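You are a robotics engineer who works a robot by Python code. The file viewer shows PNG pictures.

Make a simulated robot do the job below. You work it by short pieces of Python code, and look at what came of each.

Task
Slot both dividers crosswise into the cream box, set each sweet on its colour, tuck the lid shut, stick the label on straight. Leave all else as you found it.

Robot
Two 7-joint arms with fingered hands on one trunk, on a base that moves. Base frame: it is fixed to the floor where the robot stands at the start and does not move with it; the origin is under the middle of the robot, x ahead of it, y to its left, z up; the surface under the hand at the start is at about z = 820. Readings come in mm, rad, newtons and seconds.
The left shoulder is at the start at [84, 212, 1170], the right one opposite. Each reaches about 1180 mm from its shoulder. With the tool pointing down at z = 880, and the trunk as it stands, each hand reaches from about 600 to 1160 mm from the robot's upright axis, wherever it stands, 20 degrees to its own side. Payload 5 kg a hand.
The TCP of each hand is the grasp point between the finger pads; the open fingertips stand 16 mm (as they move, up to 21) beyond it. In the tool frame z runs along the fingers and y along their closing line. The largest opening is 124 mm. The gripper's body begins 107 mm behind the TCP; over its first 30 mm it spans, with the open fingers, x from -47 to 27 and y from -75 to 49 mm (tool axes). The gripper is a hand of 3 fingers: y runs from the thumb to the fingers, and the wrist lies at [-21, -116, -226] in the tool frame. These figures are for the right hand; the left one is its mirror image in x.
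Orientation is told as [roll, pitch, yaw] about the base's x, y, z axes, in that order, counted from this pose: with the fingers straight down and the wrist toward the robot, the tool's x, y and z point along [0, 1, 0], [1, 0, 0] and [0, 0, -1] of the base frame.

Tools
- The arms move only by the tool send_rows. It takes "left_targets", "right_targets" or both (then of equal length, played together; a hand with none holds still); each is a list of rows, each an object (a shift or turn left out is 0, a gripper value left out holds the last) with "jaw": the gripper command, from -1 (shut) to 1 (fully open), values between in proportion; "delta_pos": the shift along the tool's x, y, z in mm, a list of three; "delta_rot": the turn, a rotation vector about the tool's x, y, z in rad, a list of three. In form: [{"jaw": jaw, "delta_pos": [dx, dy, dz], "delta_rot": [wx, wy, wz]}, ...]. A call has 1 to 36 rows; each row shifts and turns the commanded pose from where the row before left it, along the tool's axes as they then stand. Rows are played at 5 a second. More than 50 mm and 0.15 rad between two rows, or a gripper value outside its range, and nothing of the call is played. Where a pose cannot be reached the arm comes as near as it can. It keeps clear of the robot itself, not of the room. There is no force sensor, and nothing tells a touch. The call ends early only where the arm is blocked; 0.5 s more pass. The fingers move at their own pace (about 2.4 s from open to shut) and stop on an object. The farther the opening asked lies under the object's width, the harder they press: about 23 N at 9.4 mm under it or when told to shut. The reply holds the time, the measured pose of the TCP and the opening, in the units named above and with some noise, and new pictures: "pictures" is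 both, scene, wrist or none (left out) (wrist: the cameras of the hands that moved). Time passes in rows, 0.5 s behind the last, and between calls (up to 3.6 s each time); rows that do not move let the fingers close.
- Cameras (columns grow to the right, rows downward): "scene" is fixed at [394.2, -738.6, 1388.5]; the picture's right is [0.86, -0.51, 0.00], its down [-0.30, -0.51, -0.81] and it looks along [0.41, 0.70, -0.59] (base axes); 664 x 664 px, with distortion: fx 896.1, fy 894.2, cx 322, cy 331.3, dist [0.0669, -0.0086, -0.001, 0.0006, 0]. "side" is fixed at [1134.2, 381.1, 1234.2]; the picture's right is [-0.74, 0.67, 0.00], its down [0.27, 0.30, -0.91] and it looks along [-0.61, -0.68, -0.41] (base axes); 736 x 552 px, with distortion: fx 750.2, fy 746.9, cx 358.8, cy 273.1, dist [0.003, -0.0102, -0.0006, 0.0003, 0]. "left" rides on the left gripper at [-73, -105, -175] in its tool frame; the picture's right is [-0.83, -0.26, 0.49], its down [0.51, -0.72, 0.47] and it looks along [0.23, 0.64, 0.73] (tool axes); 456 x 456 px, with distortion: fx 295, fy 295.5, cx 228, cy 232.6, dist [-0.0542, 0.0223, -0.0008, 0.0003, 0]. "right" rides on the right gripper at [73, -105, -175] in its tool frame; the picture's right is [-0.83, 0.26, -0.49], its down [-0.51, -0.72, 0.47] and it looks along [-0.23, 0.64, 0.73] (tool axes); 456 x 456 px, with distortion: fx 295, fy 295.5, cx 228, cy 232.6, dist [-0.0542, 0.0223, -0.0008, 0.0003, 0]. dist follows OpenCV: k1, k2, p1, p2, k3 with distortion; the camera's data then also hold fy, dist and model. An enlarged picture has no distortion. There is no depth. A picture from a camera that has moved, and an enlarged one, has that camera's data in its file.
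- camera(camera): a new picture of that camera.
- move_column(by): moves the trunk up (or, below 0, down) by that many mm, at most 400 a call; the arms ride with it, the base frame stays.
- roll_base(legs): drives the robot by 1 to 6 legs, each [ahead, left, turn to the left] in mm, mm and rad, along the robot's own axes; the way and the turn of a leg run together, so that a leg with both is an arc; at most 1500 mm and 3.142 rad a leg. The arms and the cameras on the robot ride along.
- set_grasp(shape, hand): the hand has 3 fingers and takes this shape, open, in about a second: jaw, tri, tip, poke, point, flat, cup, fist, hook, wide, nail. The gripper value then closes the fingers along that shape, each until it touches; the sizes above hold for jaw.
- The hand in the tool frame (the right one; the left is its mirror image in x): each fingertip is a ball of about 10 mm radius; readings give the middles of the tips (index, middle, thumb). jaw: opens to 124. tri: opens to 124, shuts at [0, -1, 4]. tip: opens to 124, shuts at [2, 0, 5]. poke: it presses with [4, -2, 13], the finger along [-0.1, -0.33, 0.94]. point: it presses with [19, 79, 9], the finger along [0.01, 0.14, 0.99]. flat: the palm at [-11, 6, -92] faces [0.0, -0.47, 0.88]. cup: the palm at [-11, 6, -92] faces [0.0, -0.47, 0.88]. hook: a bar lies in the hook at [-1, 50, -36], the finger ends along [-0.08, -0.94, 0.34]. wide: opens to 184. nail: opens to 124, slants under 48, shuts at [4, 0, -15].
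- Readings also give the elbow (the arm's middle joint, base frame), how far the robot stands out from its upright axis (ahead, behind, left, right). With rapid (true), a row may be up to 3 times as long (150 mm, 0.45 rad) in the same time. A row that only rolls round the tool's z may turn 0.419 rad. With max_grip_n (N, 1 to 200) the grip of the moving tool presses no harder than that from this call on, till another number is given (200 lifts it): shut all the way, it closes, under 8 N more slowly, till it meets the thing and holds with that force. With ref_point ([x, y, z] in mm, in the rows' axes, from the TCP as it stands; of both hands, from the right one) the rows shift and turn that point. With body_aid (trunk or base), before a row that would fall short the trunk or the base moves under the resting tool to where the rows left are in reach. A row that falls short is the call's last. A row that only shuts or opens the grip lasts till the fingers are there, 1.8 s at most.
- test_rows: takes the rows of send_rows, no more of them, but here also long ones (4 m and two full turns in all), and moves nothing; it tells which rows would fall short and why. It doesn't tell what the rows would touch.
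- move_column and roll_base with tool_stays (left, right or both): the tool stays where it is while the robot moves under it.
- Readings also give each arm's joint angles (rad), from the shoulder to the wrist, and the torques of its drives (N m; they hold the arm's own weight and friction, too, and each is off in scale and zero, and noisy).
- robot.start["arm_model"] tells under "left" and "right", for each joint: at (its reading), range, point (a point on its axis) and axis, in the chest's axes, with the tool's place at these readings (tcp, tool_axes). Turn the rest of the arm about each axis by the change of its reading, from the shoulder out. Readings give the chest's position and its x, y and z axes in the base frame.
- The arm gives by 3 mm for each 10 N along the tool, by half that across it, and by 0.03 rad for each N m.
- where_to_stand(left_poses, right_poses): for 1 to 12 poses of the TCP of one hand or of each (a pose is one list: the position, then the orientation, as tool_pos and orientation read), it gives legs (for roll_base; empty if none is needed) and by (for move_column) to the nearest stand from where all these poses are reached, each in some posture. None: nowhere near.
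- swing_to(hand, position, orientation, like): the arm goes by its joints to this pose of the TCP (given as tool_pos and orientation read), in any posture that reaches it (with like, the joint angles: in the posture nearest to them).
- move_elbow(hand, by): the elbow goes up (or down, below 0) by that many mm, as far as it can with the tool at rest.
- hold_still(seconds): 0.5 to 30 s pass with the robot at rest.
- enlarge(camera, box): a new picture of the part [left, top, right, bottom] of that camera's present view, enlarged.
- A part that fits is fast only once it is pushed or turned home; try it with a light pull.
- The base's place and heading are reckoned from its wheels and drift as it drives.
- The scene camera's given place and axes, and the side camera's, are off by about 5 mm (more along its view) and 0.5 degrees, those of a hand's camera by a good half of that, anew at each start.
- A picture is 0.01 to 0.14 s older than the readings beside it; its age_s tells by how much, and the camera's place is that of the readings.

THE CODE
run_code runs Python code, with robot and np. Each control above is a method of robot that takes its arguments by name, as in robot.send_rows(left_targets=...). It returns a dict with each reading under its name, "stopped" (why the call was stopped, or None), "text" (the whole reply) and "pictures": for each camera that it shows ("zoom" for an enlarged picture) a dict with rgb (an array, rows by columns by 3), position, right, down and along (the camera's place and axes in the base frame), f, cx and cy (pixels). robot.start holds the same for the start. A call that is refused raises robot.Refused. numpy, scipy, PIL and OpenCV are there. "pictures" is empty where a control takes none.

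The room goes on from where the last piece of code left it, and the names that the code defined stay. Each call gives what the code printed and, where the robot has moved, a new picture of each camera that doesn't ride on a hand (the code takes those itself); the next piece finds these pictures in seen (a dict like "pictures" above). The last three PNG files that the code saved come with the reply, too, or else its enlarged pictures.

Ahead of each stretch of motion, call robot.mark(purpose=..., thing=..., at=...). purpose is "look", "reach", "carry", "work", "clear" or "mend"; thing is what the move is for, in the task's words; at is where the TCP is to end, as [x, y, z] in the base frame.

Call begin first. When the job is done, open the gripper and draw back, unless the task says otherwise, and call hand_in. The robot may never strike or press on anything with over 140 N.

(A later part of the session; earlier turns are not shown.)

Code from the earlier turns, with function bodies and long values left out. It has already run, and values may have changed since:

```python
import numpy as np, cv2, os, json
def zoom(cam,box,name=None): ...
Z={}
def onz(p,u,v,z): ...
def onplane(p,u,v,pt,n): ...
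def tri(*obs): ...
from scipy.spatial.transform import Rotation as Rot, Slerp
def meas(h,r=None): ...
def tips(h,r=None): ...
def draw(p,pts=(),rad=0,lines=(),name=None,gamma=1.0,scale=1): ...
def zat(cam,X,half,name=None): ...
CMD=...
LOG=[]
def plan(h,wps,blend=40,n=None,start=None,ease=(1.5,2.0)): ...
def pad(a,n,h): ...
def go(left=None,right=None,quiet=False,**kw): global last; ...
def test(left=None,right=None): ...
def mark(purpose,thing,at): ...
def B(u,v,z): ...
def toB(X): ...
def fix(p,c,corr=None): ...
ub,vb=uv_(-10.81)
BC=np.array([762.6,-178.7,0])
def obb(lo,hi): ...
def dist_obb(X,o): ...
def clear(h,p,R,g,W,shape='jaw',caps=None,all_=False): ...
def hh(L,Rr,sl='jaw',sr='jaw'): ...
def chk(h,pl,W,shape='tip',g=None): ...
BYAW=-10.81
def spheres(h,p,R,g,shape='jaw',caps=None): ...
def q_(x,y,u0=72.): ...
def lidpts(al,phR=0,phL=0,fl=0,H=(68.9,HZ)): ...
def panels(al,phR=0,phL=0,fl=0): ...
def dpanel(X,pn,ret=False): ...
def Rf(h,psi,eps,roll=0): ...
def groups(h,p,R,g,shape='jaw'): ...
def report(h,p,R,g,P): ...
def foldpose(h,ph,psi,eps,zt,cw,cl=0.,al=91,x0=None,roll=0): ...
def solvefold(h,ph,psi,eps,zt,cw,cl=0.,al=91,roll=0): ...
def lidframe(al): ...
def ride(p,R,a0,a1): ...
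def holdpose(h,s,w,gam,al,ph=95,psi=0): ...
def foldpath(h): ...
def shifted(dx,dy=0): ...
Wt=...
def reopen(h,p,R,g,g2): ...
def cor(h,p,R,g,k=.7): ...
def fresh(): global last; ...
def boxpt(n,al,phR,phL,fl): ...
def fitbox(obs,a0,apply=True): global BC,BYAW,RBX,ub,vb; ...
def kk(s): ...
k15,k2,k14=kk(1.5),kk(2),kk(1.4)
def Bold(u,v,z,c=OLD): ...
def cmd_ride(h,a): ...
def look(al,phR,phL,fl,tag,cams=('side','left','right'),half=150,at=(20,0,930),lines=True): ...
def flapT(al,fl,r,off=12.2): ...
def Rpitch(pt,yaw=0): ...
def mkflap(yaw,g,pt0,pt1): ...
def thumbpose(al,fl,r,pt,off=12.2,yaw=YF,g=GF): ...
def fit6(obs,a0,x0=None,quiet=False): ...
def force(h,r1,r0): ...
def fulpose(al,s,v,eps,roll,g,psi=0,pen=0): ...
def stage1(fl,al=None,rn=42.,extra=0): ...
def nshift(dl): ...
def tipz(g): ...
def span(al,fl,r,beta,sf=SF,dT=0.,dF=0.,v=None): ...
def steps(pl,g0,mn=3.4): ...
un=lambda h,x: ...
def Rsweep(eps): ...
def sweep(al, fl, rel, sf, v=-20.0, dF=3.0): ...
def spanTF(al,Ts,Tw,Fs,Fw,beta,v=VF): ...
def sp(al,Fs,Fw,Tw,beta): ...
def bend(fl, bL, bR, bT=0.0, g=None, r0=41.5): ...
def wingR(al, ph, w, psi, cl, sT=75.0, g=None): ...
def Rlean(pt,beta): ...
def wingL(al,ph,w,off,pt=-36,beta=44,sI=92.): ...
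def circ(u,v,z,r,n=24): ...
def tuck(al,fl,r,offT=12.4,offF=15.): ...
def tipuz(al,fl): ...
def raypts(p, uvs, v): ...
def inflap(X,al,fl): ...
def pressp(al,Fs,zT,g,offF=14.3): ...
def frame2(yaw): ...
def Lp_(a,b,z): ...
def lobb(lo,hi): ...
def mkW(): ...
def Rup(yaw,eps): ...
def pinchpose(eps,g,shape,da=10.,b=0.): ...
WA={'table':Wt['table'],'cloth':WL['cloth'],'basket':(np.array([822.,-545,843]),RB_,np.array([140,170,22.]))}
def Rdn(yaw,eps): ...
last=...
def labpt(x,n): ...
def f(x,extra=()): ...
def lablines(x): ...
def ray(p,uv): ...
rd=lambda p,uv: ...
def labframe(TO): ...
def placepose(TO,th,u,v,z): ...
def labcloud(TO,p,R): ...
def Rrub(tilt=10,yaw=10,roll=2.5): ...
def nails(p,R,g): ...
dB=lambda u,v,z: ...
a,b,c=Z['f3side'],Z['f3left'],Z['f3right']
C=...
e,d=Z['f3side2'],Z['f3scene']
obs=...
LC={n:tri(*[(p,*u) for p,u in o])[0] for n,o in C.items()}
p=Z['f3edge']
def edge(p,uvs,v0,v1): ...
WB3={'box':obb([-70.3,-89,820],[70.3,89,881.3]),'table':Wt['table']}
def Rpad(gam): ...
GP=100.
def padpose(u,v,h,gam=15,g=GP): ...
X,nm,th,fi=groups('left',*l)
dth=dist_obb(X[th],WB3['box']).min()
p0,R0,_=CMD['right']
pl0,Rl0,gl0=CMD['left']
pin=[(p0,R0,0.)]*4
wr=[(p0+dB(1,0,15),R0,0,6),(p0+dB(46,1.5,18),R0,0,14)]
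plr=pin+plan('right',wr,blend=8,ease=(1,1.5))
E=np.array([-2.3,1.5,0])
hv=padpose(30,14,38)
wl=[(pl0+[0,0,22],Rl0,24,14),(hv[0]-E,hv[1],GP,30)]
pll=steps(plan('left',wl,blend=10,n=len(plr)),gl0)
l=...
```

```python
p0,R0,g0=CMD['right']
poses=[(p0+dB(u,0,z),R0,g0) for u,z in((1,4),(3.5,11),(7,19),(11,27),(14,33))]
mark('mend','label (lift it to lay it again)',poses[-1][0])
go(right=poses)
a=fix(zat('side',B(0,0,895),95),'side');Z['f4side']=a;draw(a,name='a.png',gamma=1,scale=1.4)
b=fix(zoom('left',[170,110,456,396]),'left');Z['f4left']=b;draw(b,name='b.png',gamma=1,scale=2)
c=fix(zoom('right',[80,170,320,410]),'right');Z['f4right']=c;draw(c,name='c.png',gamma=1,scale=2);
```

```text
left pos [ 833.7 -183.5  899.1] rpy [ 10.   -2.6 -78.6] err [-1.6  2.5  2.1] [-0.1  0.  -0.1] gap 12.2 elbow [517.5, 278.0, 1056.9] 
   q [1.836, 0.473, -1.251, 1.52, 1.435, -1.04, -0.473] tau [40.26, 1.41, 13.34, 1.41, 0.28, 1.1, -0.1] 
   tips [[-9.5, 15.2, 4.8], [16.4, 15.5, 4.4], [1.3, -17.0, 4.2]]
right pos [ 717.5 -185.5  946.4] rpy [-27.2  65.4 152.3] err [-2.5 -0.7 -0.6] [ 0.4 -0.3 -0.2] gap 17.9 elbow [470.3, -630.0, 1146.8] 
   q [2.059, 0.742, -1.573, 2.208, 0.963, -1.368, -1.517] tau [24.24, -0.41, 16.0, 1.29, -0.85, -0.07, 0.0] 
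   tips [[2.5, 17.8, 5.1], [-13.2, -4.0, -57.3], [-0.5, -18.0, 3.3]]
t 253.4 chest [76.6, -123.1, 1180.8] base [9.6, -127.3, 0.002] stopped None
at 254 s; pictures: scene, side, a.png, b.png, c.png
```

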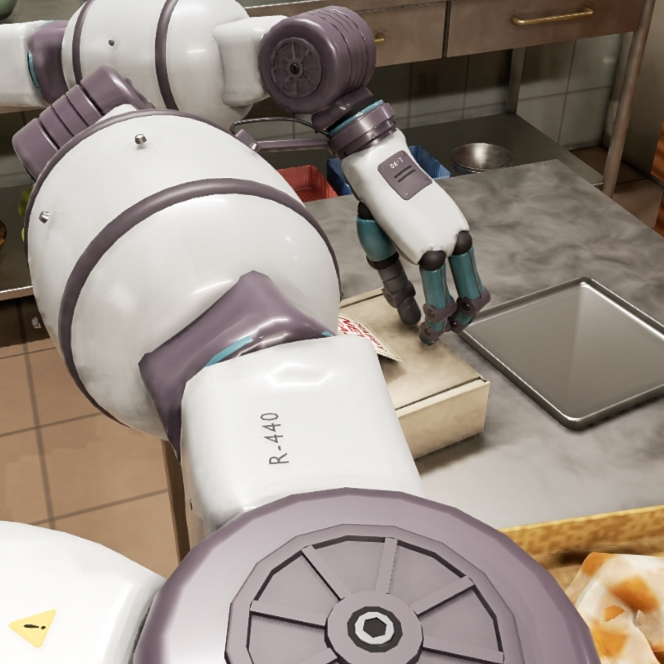

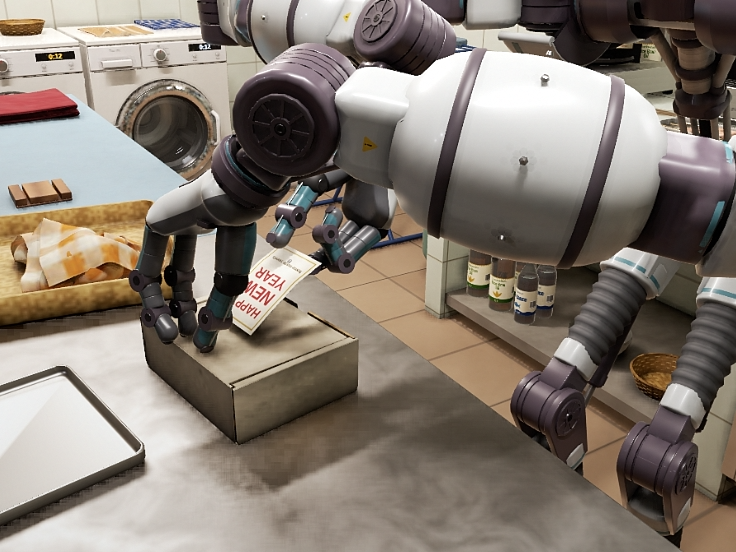

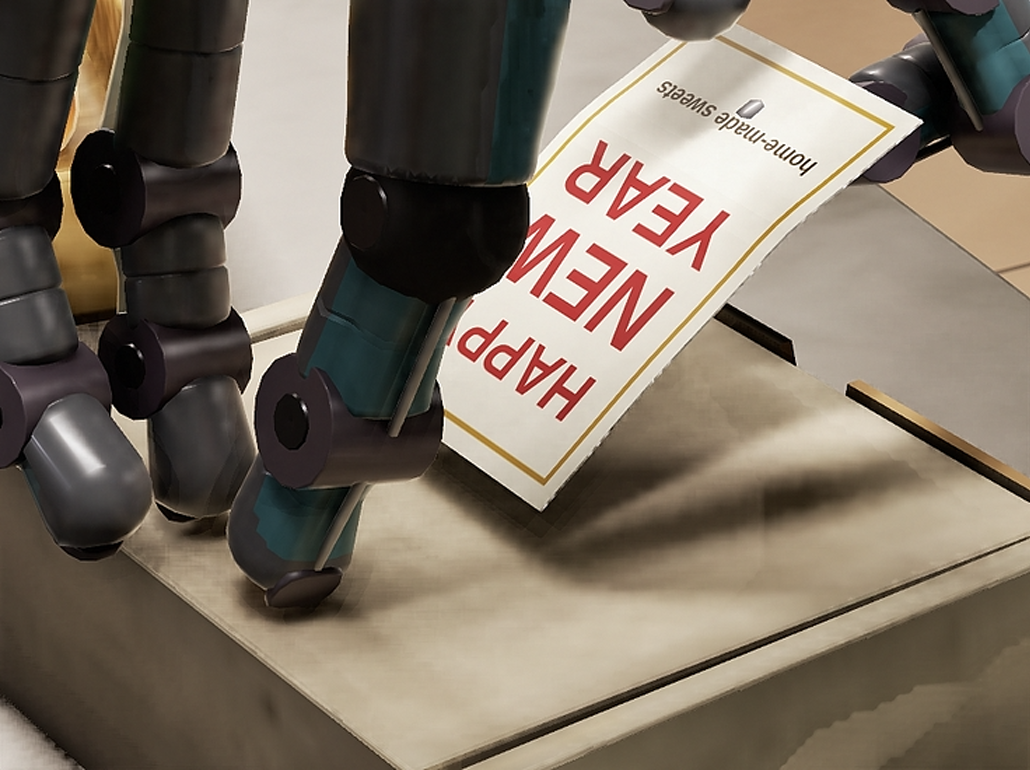

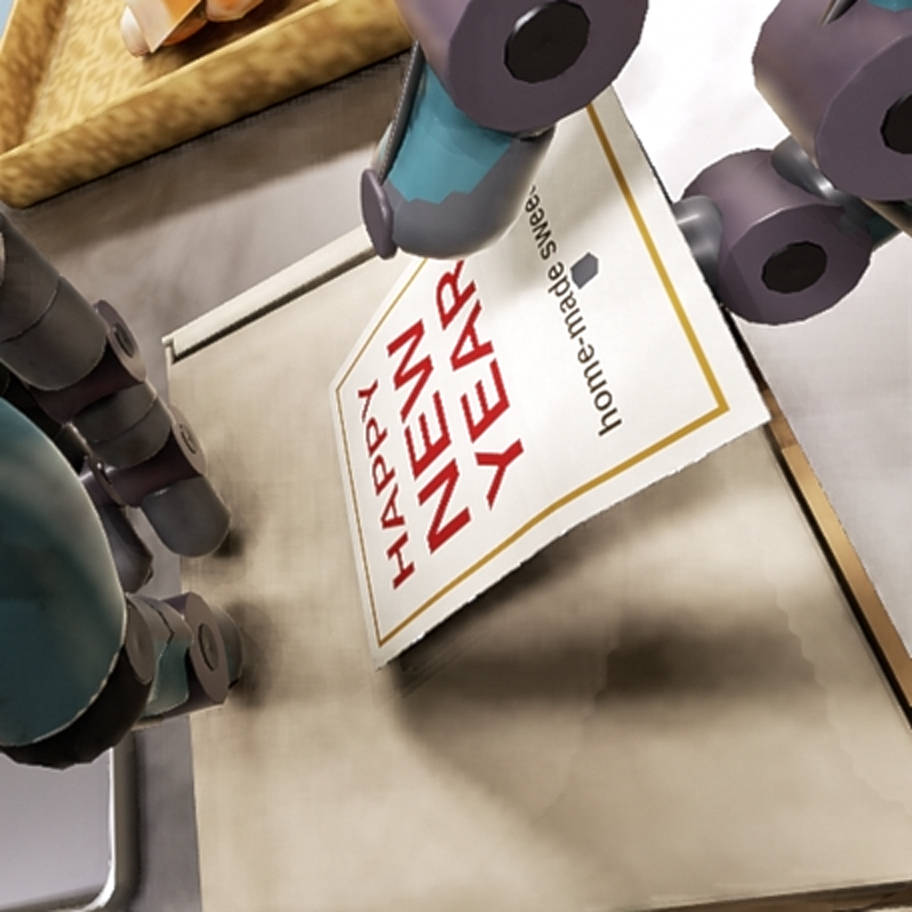

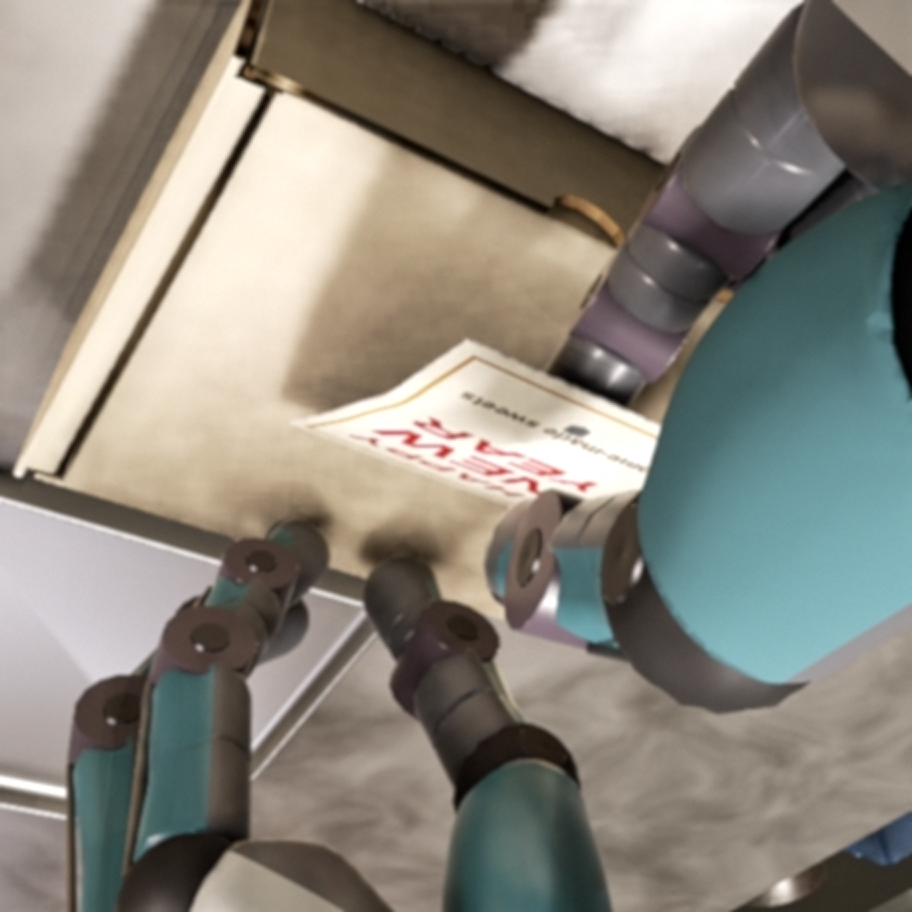

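```python
a,b,c=Z['f4side'],Z['f4left'],Z['f4right']
C={'TL':[(a,k14(541,511)),(b,k2(379,667))],'TR':[(b,k2(330,388)),(c,k2(291,424))],'BL':[(a,k14(922,120)),(b,k2(770,420))],'patch':[(a,k14(750,109)),(b,k2(585,270)),(c,k2(577,429))]}
d=fix(zat('scene',B(15,-25,888),40),'scene');Z['f4scene']=d;draw(d,name='a.png',gamma=1,scale=1.4)
for n,o in C.items():
    t=tri(*[(p,*u) for p,u in o]);print(n,toB(t[0]),t[1])
print([toB(t).round(1) for t in tips('right')])
print('box via left',[toB(onz(b,*k2(*u),880.6))[:2].round(1).tolist() for u in[(161,339)]],'via right',[toB(onz(c,*k2(*u),880.6))[:2].round(1).tolist() for u in[(14,474),(235,56)]])
```

```text
TL [ 14.4  31.6 889.4] [0.0, 0.0]
TR [ 13.8 -37.2 888. ] [0.5, 0.5]
BL [-67.6  35.6 943.3] [0.5, 0.5]
patch [-55.6  -1.6 935.5] [0.9, 1.2, 1.0]
[array([-57.2,  -1.2, 927.9]), array([-106.6,    6.6,  973.8]), array([-45.4,  -4.9, 961.6])]
box via left [[72.3, -88.9]] via right [[69.6, -90.2], [-71.0, -89.8]]
at 254 s; pictures: a.png
```

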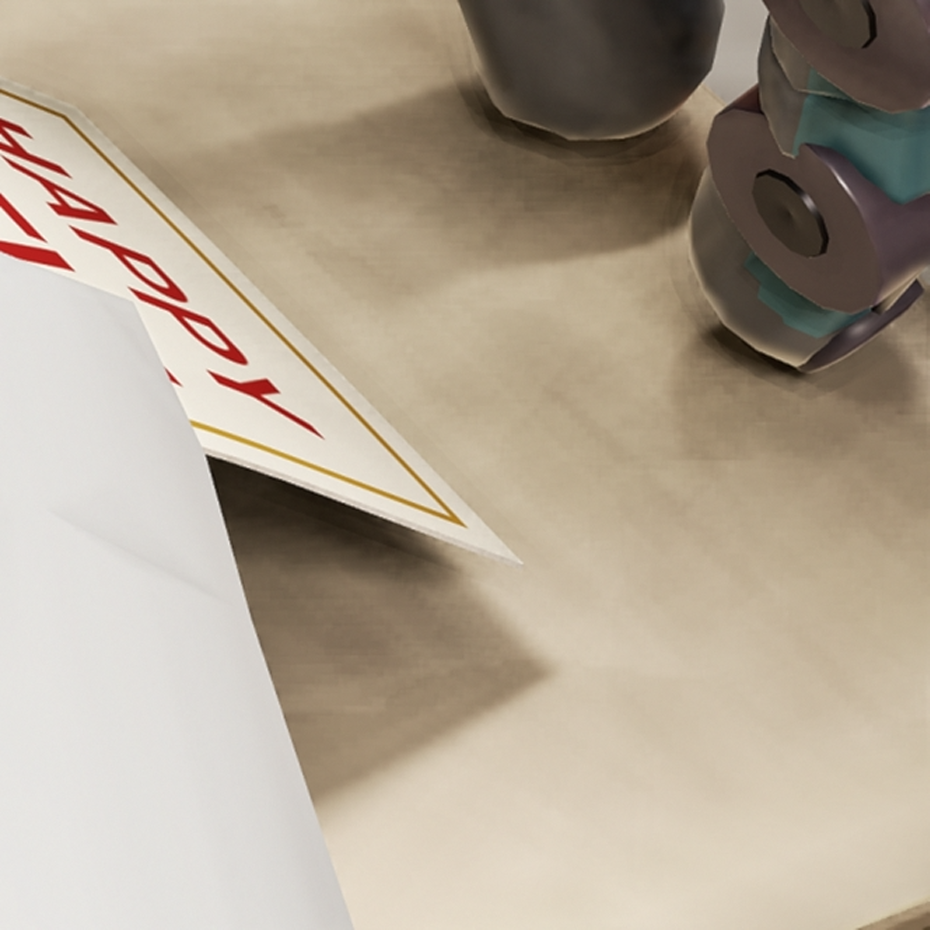

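```python
C['TL'].append((d,k14(75,107)));C['TR'].append((d,k14(522,564)))
LC={n:toB(tri(*[(p,*u) for p,u in o])[0]) for n,o in C.items()};print(LC)
p0,R0,g0=CMD['right'];ti=Rm_=None
pm,Rm=meas('right');TI=np.array(last['right_fingertips'][0]);ER=pm-p0
def rpose(u,v,z,dp,g=16.,yaw=.8):
    R=Rot.from_euler('z',yaw,degrees=True).as_matrix()@Rot.from_rotvec(np.radians(dp)*vb).as_matrix()@R0
    t=TI+np.array([0,(g-16)/2,0]);return B(u,v,z)-R@t,R,g
def hh2(L,Rr):
    a,na=spheres('left',*L,'jaw');b,nb=spheres('right',*Rr,'tip')
    b=np.r_[b,[np.r_[Rr[0]+Rr[1]@np.array([0,-10-Rr[2]/2-6,3+9.]),6.5]]];nb=list(nb)+['tnail']
    d=np.linalg.norm(a[:,None,:3]-b[None,:,:3],axis=2)-a[:,3:4]-b[None,:,3];i,j=np.unravel_index(d.argmin(),d.shape);return round(float(d[i,j]),1),na[i],nb[j]
for dp in(20,25,30):
    for g in(10.,16.):
        r=rpose(-29.3,0.5,898.5,dp,g);print(dp,g,toB(r[0]).round(1),clear('right',*r,WB3,'tip'),[hh2(padpose(u,0,0),r) for u in(22,25,28)])
    pl=plan('right',[r]);chk('right',pl,WA,'tip');test(right=pl)
```

```text
{'TL': array([ 14.4,  31.8, 889.6]), 'TR': array([ 13.5, -37. , 888.5]), 'BL': array([-67.6,  35.6, 943.3]), 'patch': array([-55.6,  -1.6, 935.5])}
20 10.0 [-23.    0.2 913. ] (7.9, 'box', 'itip') [(7.6, 'idip', 'tnail'), (10.1, 'idip', 'tnail'), (12.8, 'idip', 'tnail')]
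20 16.0 [-21.   -0.3 915.2] (7.9, 'box', 'itip') [(7.6, 'idip', 'tnail'), (9.5, 'idip', 'tnail'), (11.7, 'idip', 'tnail')]
hand [94, 87, 78, 71, 69] (69.2, 'table', 'itip') arm (223, 'cloth', 4) ik err 0.0 margin 0.34 elbow [ 491. -604. 1148.]
5 rows: every row is in reach
right fingertips at the last pose, as now bent (base frame): [[741.0, -183.0, 899.0], [711.0, -176.0, 959.0], [764.0, -188.0, 927.0]]
25 10.0 [-21.8   0.2 912.4] (7.9, 'box', 'itip') [(5.0, 'idip', 'tnail'), (7.6, 'idip', 'tnail'), (10.4, 'idip', 'tnail')]
25 16.0 [-19.6  -0.3 914.4] (7.9, 'box', 'itip') [(4.3, 'idip', 'tnail'), (6.2, 'idip', 'tnail'), (8.4, 'idip', 'tnail')]
hand [94, 87, 78, 71, 69] (69.2, 'table', 'itip') arm (220, 'cloth', 4) ik err 0.0 margin 0.34 elbow [ 496. -596. 1150.]
5 rows: every row is in reach
right fingertips at the last pose, as now bent (base frame): [[741.0, -183.0, 899.0], [716.0, -176.0, 961.0], [766.0, -188.0, 925.0]]
30 10.0 [-20.6   0.2 911.7] (7.9, 'box', 'itip') [(2.9, 'idip', 'tnail'), (5.6, 'idip', 'tnail'), (8.4, 'idip', 'tnail')]
30 16.0 [-18.2  -0.3 913.5] (7.9, 'box', 'itip') [(1.3, 'idip', 'tnail'), (3.2, 'idip', 'tnail'), (5.5, 'idip', 'tnail')]
hand [95, 90, 83, 76, 71, 69] (69.2, 'table', 'itip') arm (216, 'cloth', 5) ik err 0.0 margin 0.34 elbow [ 501. -588. 1151.]
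6 rows: every row is in reach
right fingertips at the last pose, as now bent (base frame): [[741.0, -183.0, 899.0], [721.0, -176.0, 963.0], [768.0, -188.0, 922.0]]
at 254 s; pictures: scene, side
```

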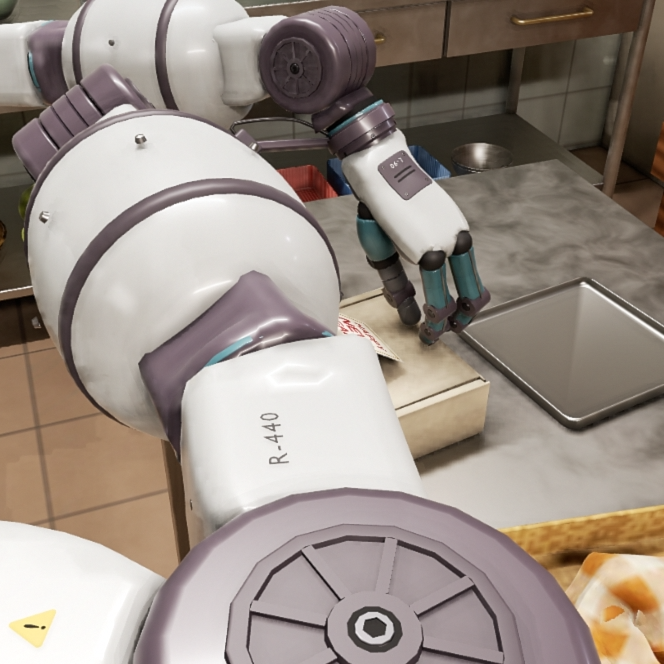

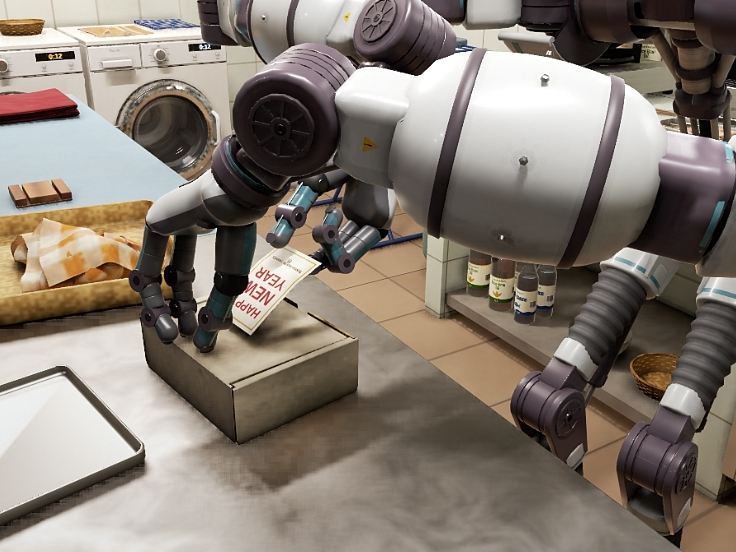

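```python
pl0,Rl0,gl0=CMD['left']
E=np.array([-2.3,1.5,-1.])
hv=padpose(31,3,16)
hv1=padpose(40,12,36)
wl=[(pl0+[0,0,24],Rl0,26,14),(hv1[0]-E,hv1[1],GP,30),(hv[0]-E,hv[1],GP,8)]
pll=steps(plan('left',wl,blend=[10,10],ease=(1,1.5)),gl0)
ER=np.array([-2.5,-.3,0])
def rp(*a,**k): x=rpose(*a,**k);return (x[0]-ER,x[1],x[2])
wr=[rp(-24,1.3,929,0)+(9,),rp(-20,1.3,921,0)+(6,),rp(-25.5,1.0,910,7)+(6,),rp(-29.5,.7,898.7,25)+(6,)]
plr=plan('right',wr,blend=[6,4,5],ease=(1.5,1.5))
plr=[tuple(CMD['right'])]*2+plr
n=max(len(pll),len(plr));pll=pad(pll,n,'left');plr=pad(plr,n,'right');print(n)
for l,r in zip(pll,plr):
    ll=(l[0]+E,)+l[1:];rr=(r[0]+ER,)+r[1:]
    X,nm,th,fi=groups('left',*ll);it=toB(X[nm=='itip'][0,:3]);ri=toB(rr[0]+rr[1]@TI)
    print('L idx',it.round(),round(l[2]),'R idx',ri.round(),'far edge u~',round(ri[0]+72),clear('left',*ll,WB3),hh2(ll,rr))
chk('left',pll,WA,'jaw');chk('right',plr,WA,'tip');test(left=pll,right=plr)
```

```text
13
L idx [ 57. -16. 897.] 16 R idx [-57.  -1. 928.] far edge u~ 15 (5.6, 'box', 'itip') (55.7, 'palm1', 'tnail')
L idx [ 58. -19. 910.] 24 R idx [-57.  -1. 928.] far edge u~ 15 (18.6, 'box', 'itip') (61.1, 'palm1', 'tnail')
L idx [ 57. -17. 915.] 34 R idx [-54.  -1. 929.] far edge u~ 18 (22.5, 'box', 'ttip') (58.9, 'iprox', 'tnail')
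L idx [ 55. -13. 916.] 45 R idx [-46.  -0. 929.] far edge u~ 26 (20.9, 'box', 'ttip') (49.9, 'iprox', 'tnail')
L idx [ 53.  -9. 918.] 55 R idx [-38.   0. 929.] far edge u~ 34 (18.9, 'box', 'ttip') (40.6, 'iprox', 'tnail')
L idx [ 51.  -4. 919.] 65 R idx [-29.   1. 929.] far edge u~ 43 (16.6, 'box', 'ttip') (31.6, 'iprox', 'tnail')
L idx [ 48.   1. 921.] 75 R idx [-23.   1. 926.] far edge u~ 49 (14.4, 'box', 'ttip') (25.9, 'iprox', 'tnail')
L idx [ 45.   6. 924.] 86 R idx [-21.   1. 920.] far edge u~ 51 (18.2, 'box', 'ttip') (25.8, 'ipip', 'tnail')
L idx [ 41.   9. 926.] 96 R idx [-23.   1. 915.] far edge u~ 49 (25.7, 'box', 'ttip') (24.7, 'idip', 'tnail')
L idx [ 38.  10. 922.] 100 R idx [-25.   1. 909.] far edge u~ 47 (26.9, 'box', 'ttip') (21.7, 'idip', 'tnail')
L idx [ 35.   7. 915.] 100 R idx [-27.   1. 904.] far edge u~ 45 (23.0, 'box', 'ttip') (16.2, 'idip', 'tnail')
L idx [ 32.   5. 910.] 100 R idx [-29.   1. 900.] far edge u~ 43 (18.0, 'box', 'itip') (11.1, 'idip', 'tnail')
L idx [ 31.   4. 908.] 100 R idx [-29.   1. 899.] far edge u~ 43 (15.9, 'box', 'itip') (9.4, 'idip', 'tnail')
hand [68, 81, 85, 83, 81, 79, 76, 73, 69, 63, 56, 50, 48] (48.4, 'table', 'ttip') arm (155, 'table', 12) ik err 0.0 margin 0.79 elbow [ 492.  304. 1014.]
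hand [97, 97, 97, 97, 97, 97, 94, 89, 84, 80, 75, 71, 69] (69.4, 'table', 'itip') arm (219, 'cloth', 12) ik err 0.0 margin 0.32 elbow [ 497. -595. 1150.]
13 rows: every row is in reach
left fingertips at the last pose, as now bent (base frame): [[806.0, -140.0, 896.0], [830.0, -141.0, 896.0], [816.0, -110.0, 889.0]]
right fingertips at the last pose, as now bent (base frame): [[743.0, -182.0, 899.0], [718.0, -175.0, 961.0], [768.0, -187.0, 925.0]]
at 254 s; pictures: scene, side
```

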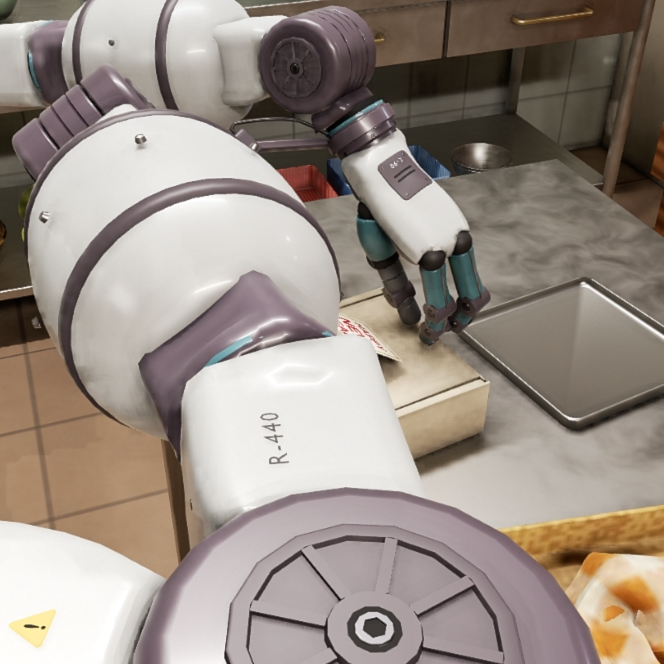

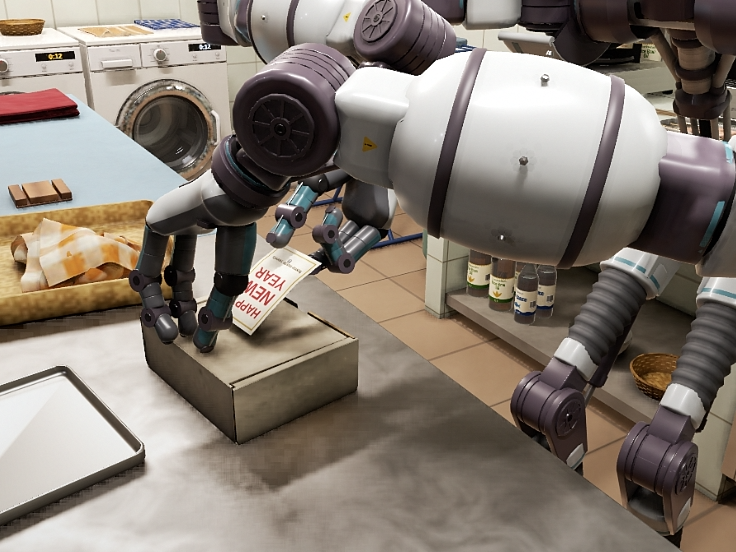

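```python
mark('mend','label (lay it on the lid again)',plr[-1][0])
go(left=pll,right=plr,max_grip_n=22)
LT_=[B(51.5,35,881.2),B(51.5,-35,881.2),B(-48.5,-35,879.5),B(-48.5,35,879.5)];LTl=[(LT_[i],LT_[(i+1)%4]) for i in range(4)]
a=fix(zat('side',B(5,0,890),85),'side');Z['f5side']=a;draw(a,lines=LTl,name='a.png',gamma=1,scale=1.4)
b=fix(zoom('left',[130,90,400,360]),'left');Z['f5left']=b;draw(b,lines=LTl,name='b.png',gamma=1,scale=2)
c=fix(zoom('right',[40,120,340,420]),'right');Z['f5right']=c;draw(c,lines=LTl,name='c.png',gamma=1,scale=2)
print([toB(t).round(1) for t in tips('right')],[toB(t).round(1) for t in tips('left')])
```

```text
left pos [ 813.6 -125.1  896.7] rpy [ -0.3 -14.9 -91.8] err [-3.1  0.6 -1.1] [ 0.1  0.3 -0.2] gap 101.1 elbow [491.4, 302.8, 1011.7] 
   q [1.71, 0.531, -1.063, 1.381, 1.878, -1.199, -0.956] tau [43.48, 2.11, 14.49, 4.68, 1.24, 1.26, -0.06] 
   tips [[-9.0, 58.8, 4.7], [16.6, 59.8, 5.1], [-0.3, -60.6, 4.1]]
right pos [ 753.7 -184.3  914.4] rpy [-12.7  41.7 165.4] err [-1.8 -0.2 -0.2] [ 0.1 -0.2 -0. ] gap 17.1 elbow [493.4, -600.1, 1147.3] 
   q [2.068, 0.658, -1.518, 1.866, 1.484, -1.417, -1.817] tau [28.62, -0.63, 17.88, 1.13, 0.0, -0.21, -0.05] 
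   tips [[2.5, 17.8, 5.1], [-13.2, -4.0, -57.3], [-0.5, -18.0, 3.3]]
t 256.7 chest [77.0, -124.3, 1180.3] base [9.5, -127.3, 0.002] stopped None
[array([-28.7,   0.9, 898.4]), array([-54.2,   8.3, 961. ]), array([ -3.7,  -2.3, 924. ])] [array([ 29.9,   3. , 907.3]), array([ 55.5,   1.8, 907.1]), array([ 38.8, 118.5, 877.2])]
at 257 s; pictures: scene, side, a.png, b.png, c.png
```

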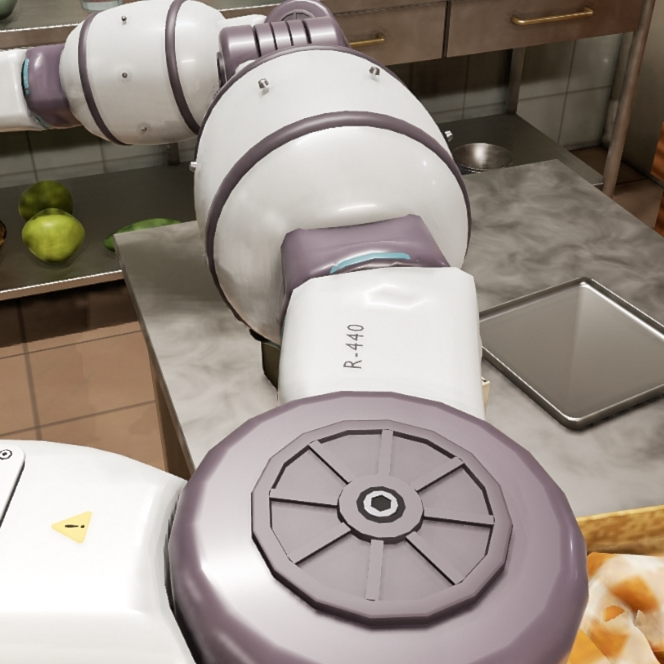

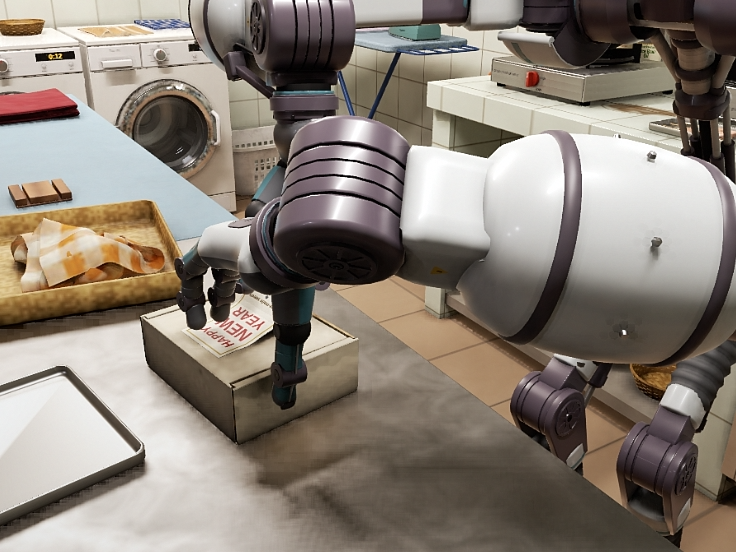

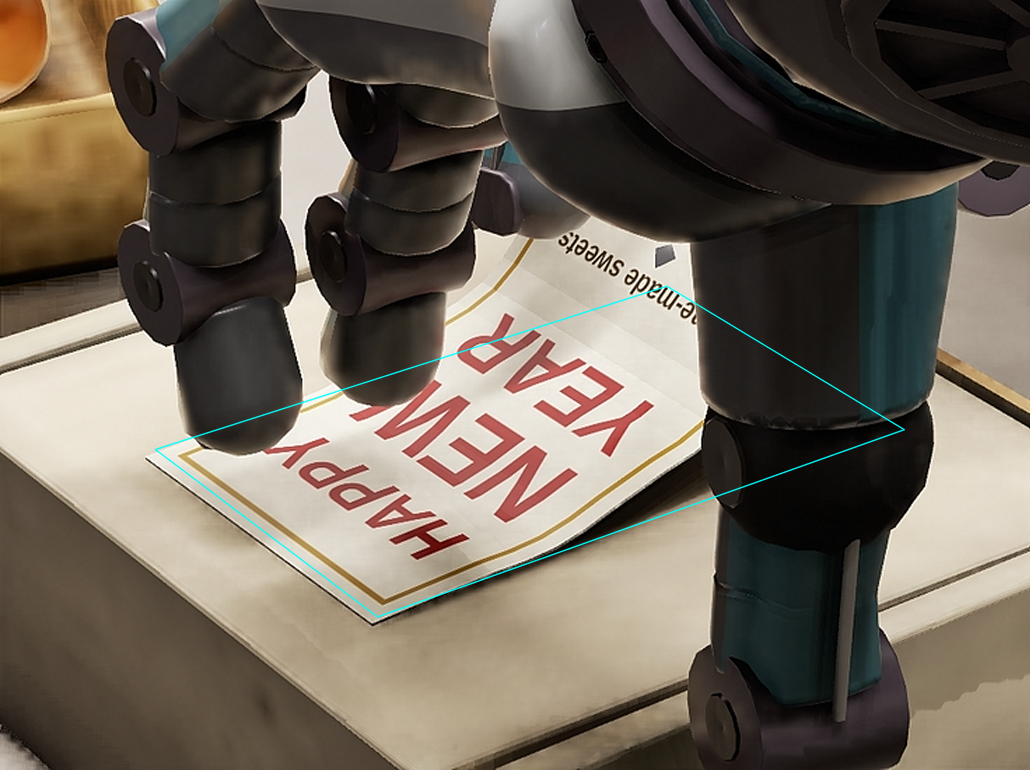

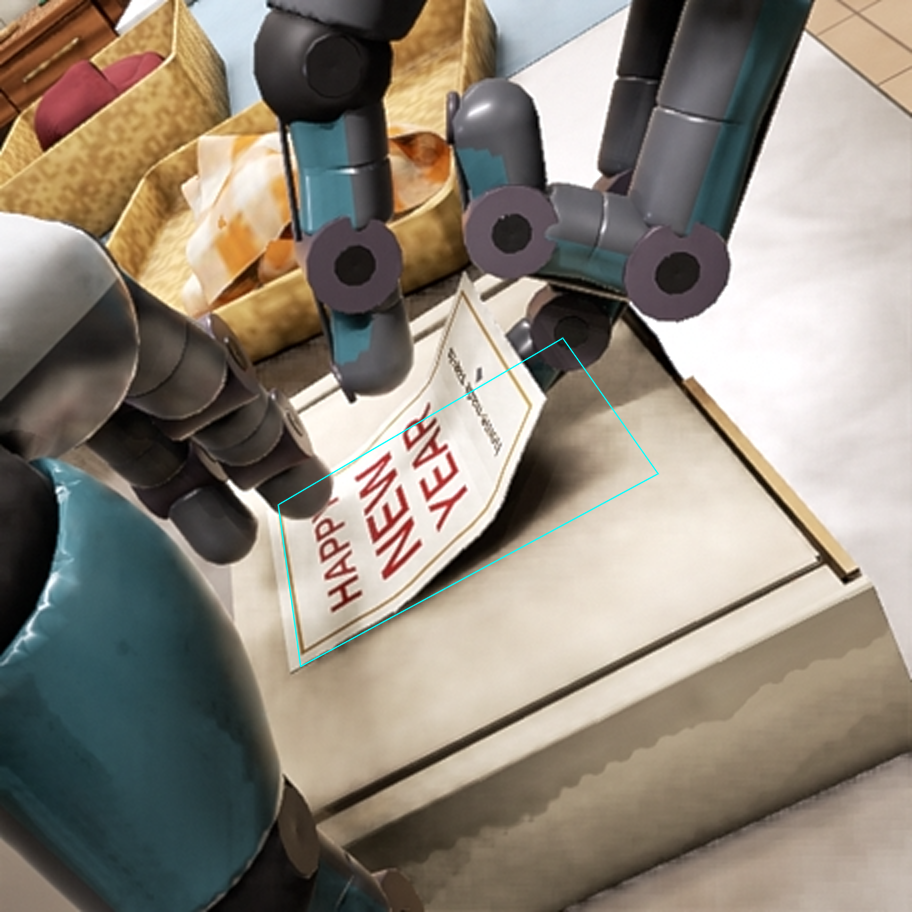

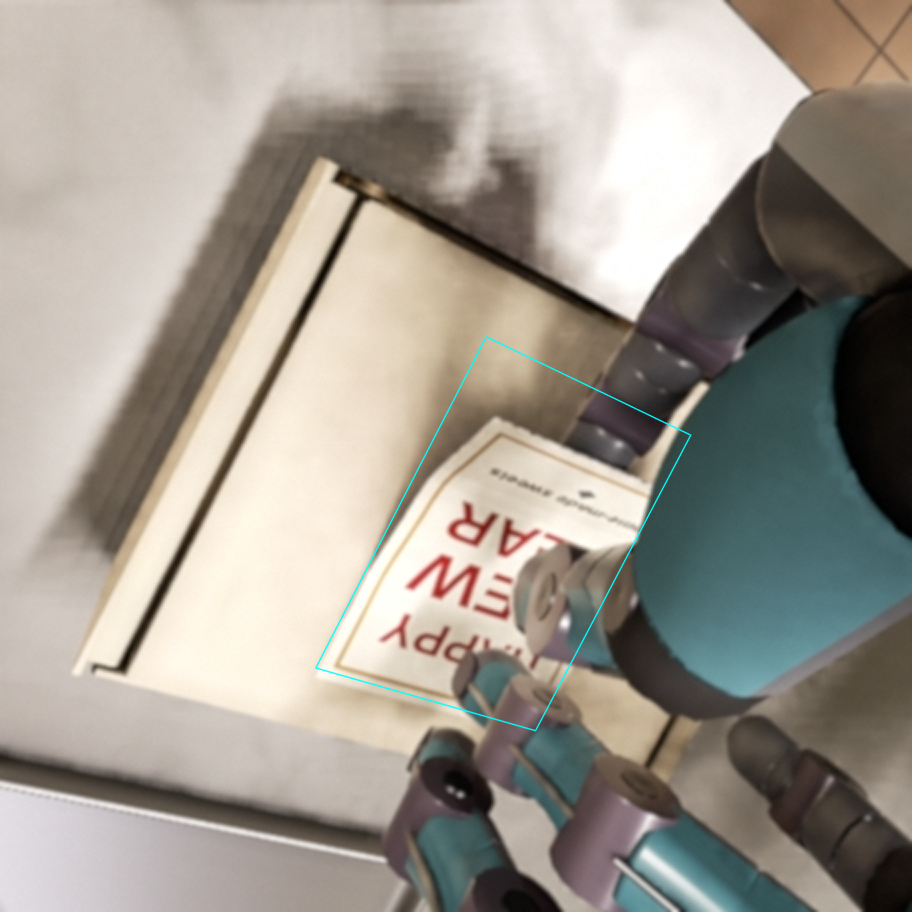

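```python
a,b,c=Z['f5side'],Z['f5left'],Z['f5right']
tl,tr=[toB(onz(a,*k14(*u),881.3)) for u in((372,625),(145,458))];h2=toB(onz(a,*k14(553,549),881.2))
hg=[toB(onz(a,*k14(*u),881.5)) for u in((2,455),(415,762))]
ang=lambda p,q:np.degrees(np.arctan2(-(p-q)[0],(p-q)[1]))
print(tl,tr,h2,'far edge',ang(tl,tr),'hinge',hg,ang(hg[1],hg[0]))
if abs(ang(tl,tr)-ang(hg[1],hg[0]))<1.2:
    E=np.array([-2.8,.8,0])
    poses=[(x[0]-E,x[1],x[2]) for x in(padpose(28,1.5,9),padpose(26.5,.5,2),padpose(26,0,-2.5),padpose(26,0,-6),padpose(26,0,-8),padpose(26,0,-8),padpose(26,0,-8))]
    mark('work','label (press its far end on)',poses[-1][0]);r_free=last
    go(left=poses)
    print(force('left',last,r_free))
    a=fix(zat('side',B(5,0,890),85),'side');Z['f6side']=a;draw(a,lines=LTl,name='a.png',gamma=1,scale=1.4)
    b=fix(zoom('left',[130,90,400,360]),'left');Z['f6left']=b;draw(b,lines=LTl,name='b.png',gamma=1,scale=2)
    print([toB(t).round(1) for t in tips('right')],[toB(t).round(1) for t in tips('left')])
```

```text
[ 53.5  36.9 881.3] [ 54.3 -33.1 881.3] [ 19.6  34.5 881.2] far edge 0.6665304252846992 hinge [array([ 71.8, -48.5, 881.5]), array([ 68.9,  74.9, 881.5])] 1.3561057226336
left pos [ 812.1 -126.6  878.3] rpy [  0.3 -16.4 -91.7] err [-0.   1.3  5.5] [-1.5 -0.2  0.1] gap 101.0 elbow [483.3, 308.4, 1001.2] 
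   q [1.681, 0.539, -1.07, 1.389, 1.888, -1.157, -0.986] tau [33.67, 2.43, 7.58, 3.4, -0.25, -0.32, -0.18] 
   tips [[-9.0, 58.8, 4.7], [14.9, 61.5, 3.5], [-0.3, -60.6, 4.1]]
right pos [ 752.8 -184.1  914.3] rpy [-12.7  41.6 165.5] err [-2.7 -0.  -0.3] [ 0.1 -0.1  0. ] gap 16.3 elbow [498.4, -595.6, 1147.9] 
   q [2.068, 0.658, -1.518, 1.868, 1.482, -1.417, -1.815] tau [28.37, -0.86, 17.75, 0.82, 0.22, -0.26, -0.01] 
   tips [[2.5, 17.8, 5.1], [-13.2, -4.0, -57.3], [-0.5, -18.0, 3.3]]
t 258.4 chest [75.9, -122.3, 1179.2] base [9.6, -127.3, 0.002] stopped None
(array([-9.8,  0.3, -6.9, -1.3, -1.5, -1.6, -0.1]), array([-1.4,  6.4, -5.9]), array([ -2.8,  -0.4, -12.2]))
[array([-29.7,   1. , 898.4]), array([-55.1,   8.5, 960.9]), array([ -4.6,  -2.1, 923.9])] [array([ 28.6,   1.7, 890.4]), array([ 52.5,  -0.5, 892.4]), array([ 37.3, 116.4, 857.2])]
at 258 s; pictures: scene, side, a.png, b.png
```

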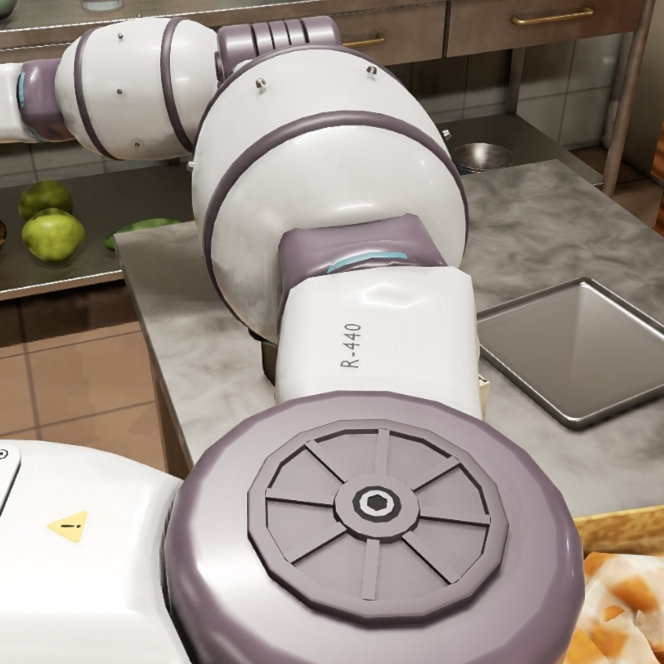

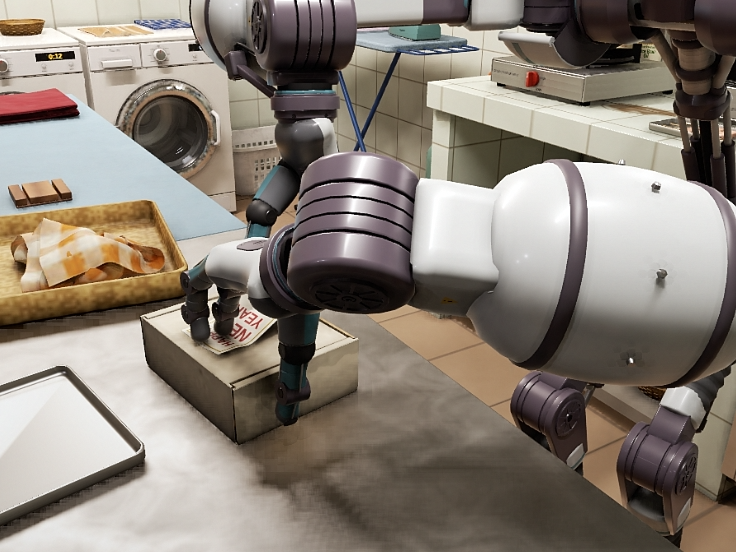

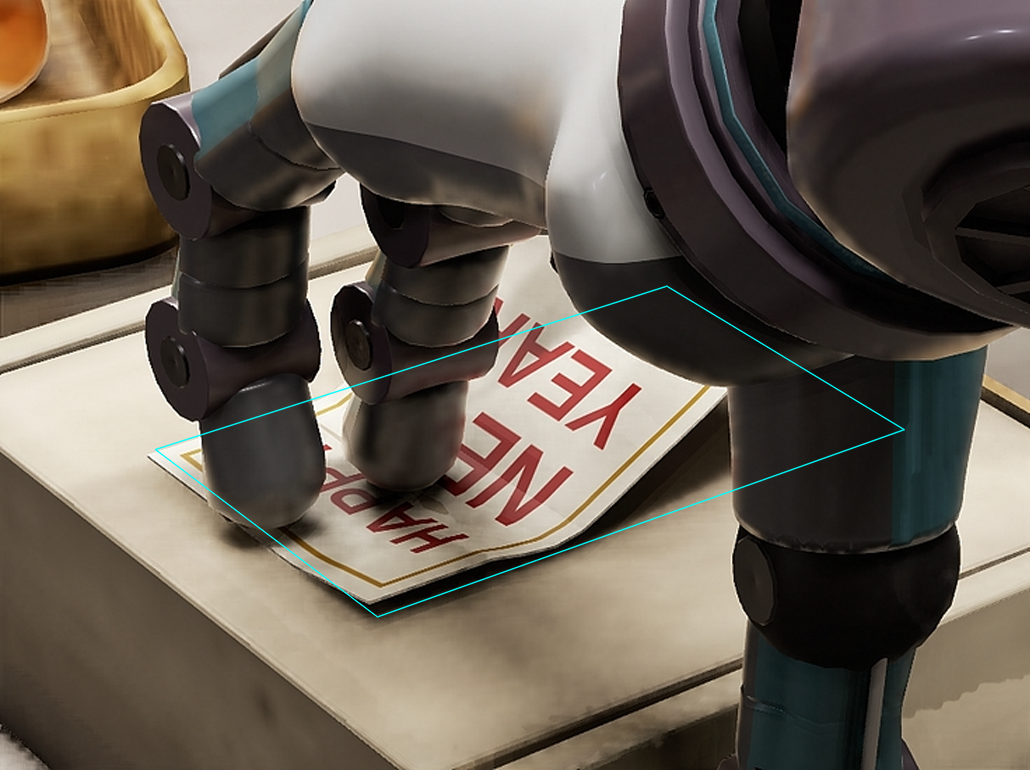

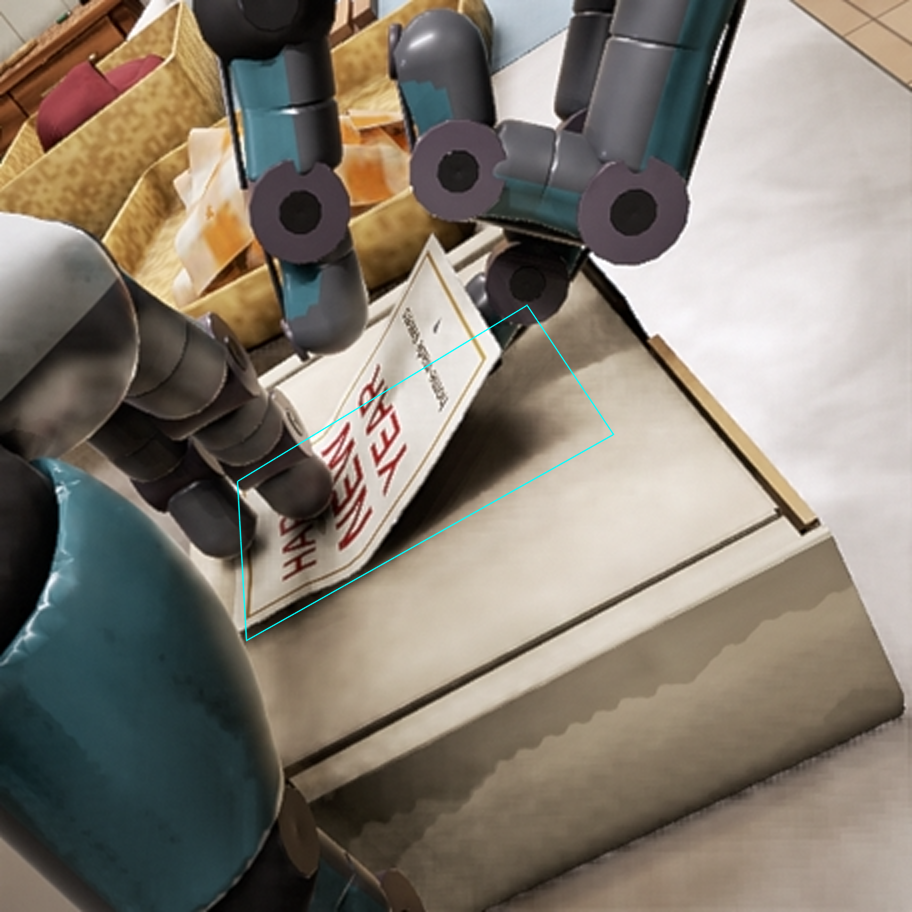

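```python
poses=[rp(-29.5-d,.7,898.7+dz,dp) for d,dz,dp in((1.5,0,27),(3.5,.2,29.5),(6,.4,32),(9,.6,34),(12,.8,35))]
chk('right',poses,WA,'tip')
mark('clear','label (peel the finger off it)',poses[-1][0]);r0=last
go(right=poses)
print(force('left',last,r_free),force('right',last,r0))
a=fix(zat('side',B(5,0,890),85),'side');Z['f7side']=a;draw(a,lines=LTl,name='a.png',gamma=1,scale=1.4)
b=fix(zoom('left',[150,90,380,320]),'left');Z['f7left']=b;draw(b,lines=LTl,name='b.png',gamma=1,scale=2)
c=fix(zoom('right',[80,160,340,420]),'right');Z['f7right']=c;draw(c,lines=LTl,name='c.png',gamma=1,scale=2)
print([toB(t).round(1) for t in tips('right')],[toB(t).round(1) for t in tips('left')])
```

```text
hand [69, 70, 70, 70, 70] (69.4, 'table', 'itip') arm (214, 'cloth', 3) ik err 0.0 margin 0.51 elbow [ 504. -581. 1149.]
left pos [ 810.3 -126.9  879.7] rpy [  0.3 -16.4 -91.9] err [-1.8  1.   6.9] [-1.5 -0.3 -0.1] gap 100.7 elbow [483.3, 308.4, 1001.2] 
   q [1.681, 0.539, -1.068, 1.389, 1.89, -1.161, -0.99] tau [35.21, 4.66, 7.46, 1.95, -0.82, -0.42, -0.12] 
   tips [[-9.0, 58.8, 4.7], [14.8, 59.9, 3.7], [-0.3, -60.6, 4.1]]
right pos [ 744.4 -183.3  914.7] rpy [-10.   32.1 167.1] err [-1.7  0.5  1.2] [ 0.2 -0.4  0. ] gap 16.3 elbow [505.3, -582.4, 1145.1] 
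   q [2.061, 0.623, -1.492, 1.768, 1.644, -1.504, -1.873] tau [29.03, -0.05, 17.85, 1.58, 0.43, -0.26, -0.01] 
   tips [[2.5, 17.8, 5.1], [-13.2, -4.0, -57.3], [-0.5, -18.0, 3.3]]
t 260.7 chest [75.8, -122.7, 1179.2] base [9.6, -127.3, 0.002] stopped None
(array([-8.3,  2.5, -7. , -2.7, -2.1, -1.7, -0.1]), array([-0.4,  7.9, -7.4]), array([ -1. ,   2.2, -11.8])) (array([0.7, 0.8, 0.1, 0.8, 0.2, 0. , 0. ]), array([-0.7,  0.3, -0.1]), array([-2. , -1.4,  1.7]))
[array([-40.6,   1.5, 900.6]), array([-55.1,   9.1, 966.6]), array([-11.6,  -1.5, 921.6])] [array([ 26.6,   1.4, 891.8]), array([ 50.4,   0.6, 893.2]), array([ 35.6, 116.1, 858.6])]
at 261 s; pictures: scene, side, a.png, b.png, c.png
```

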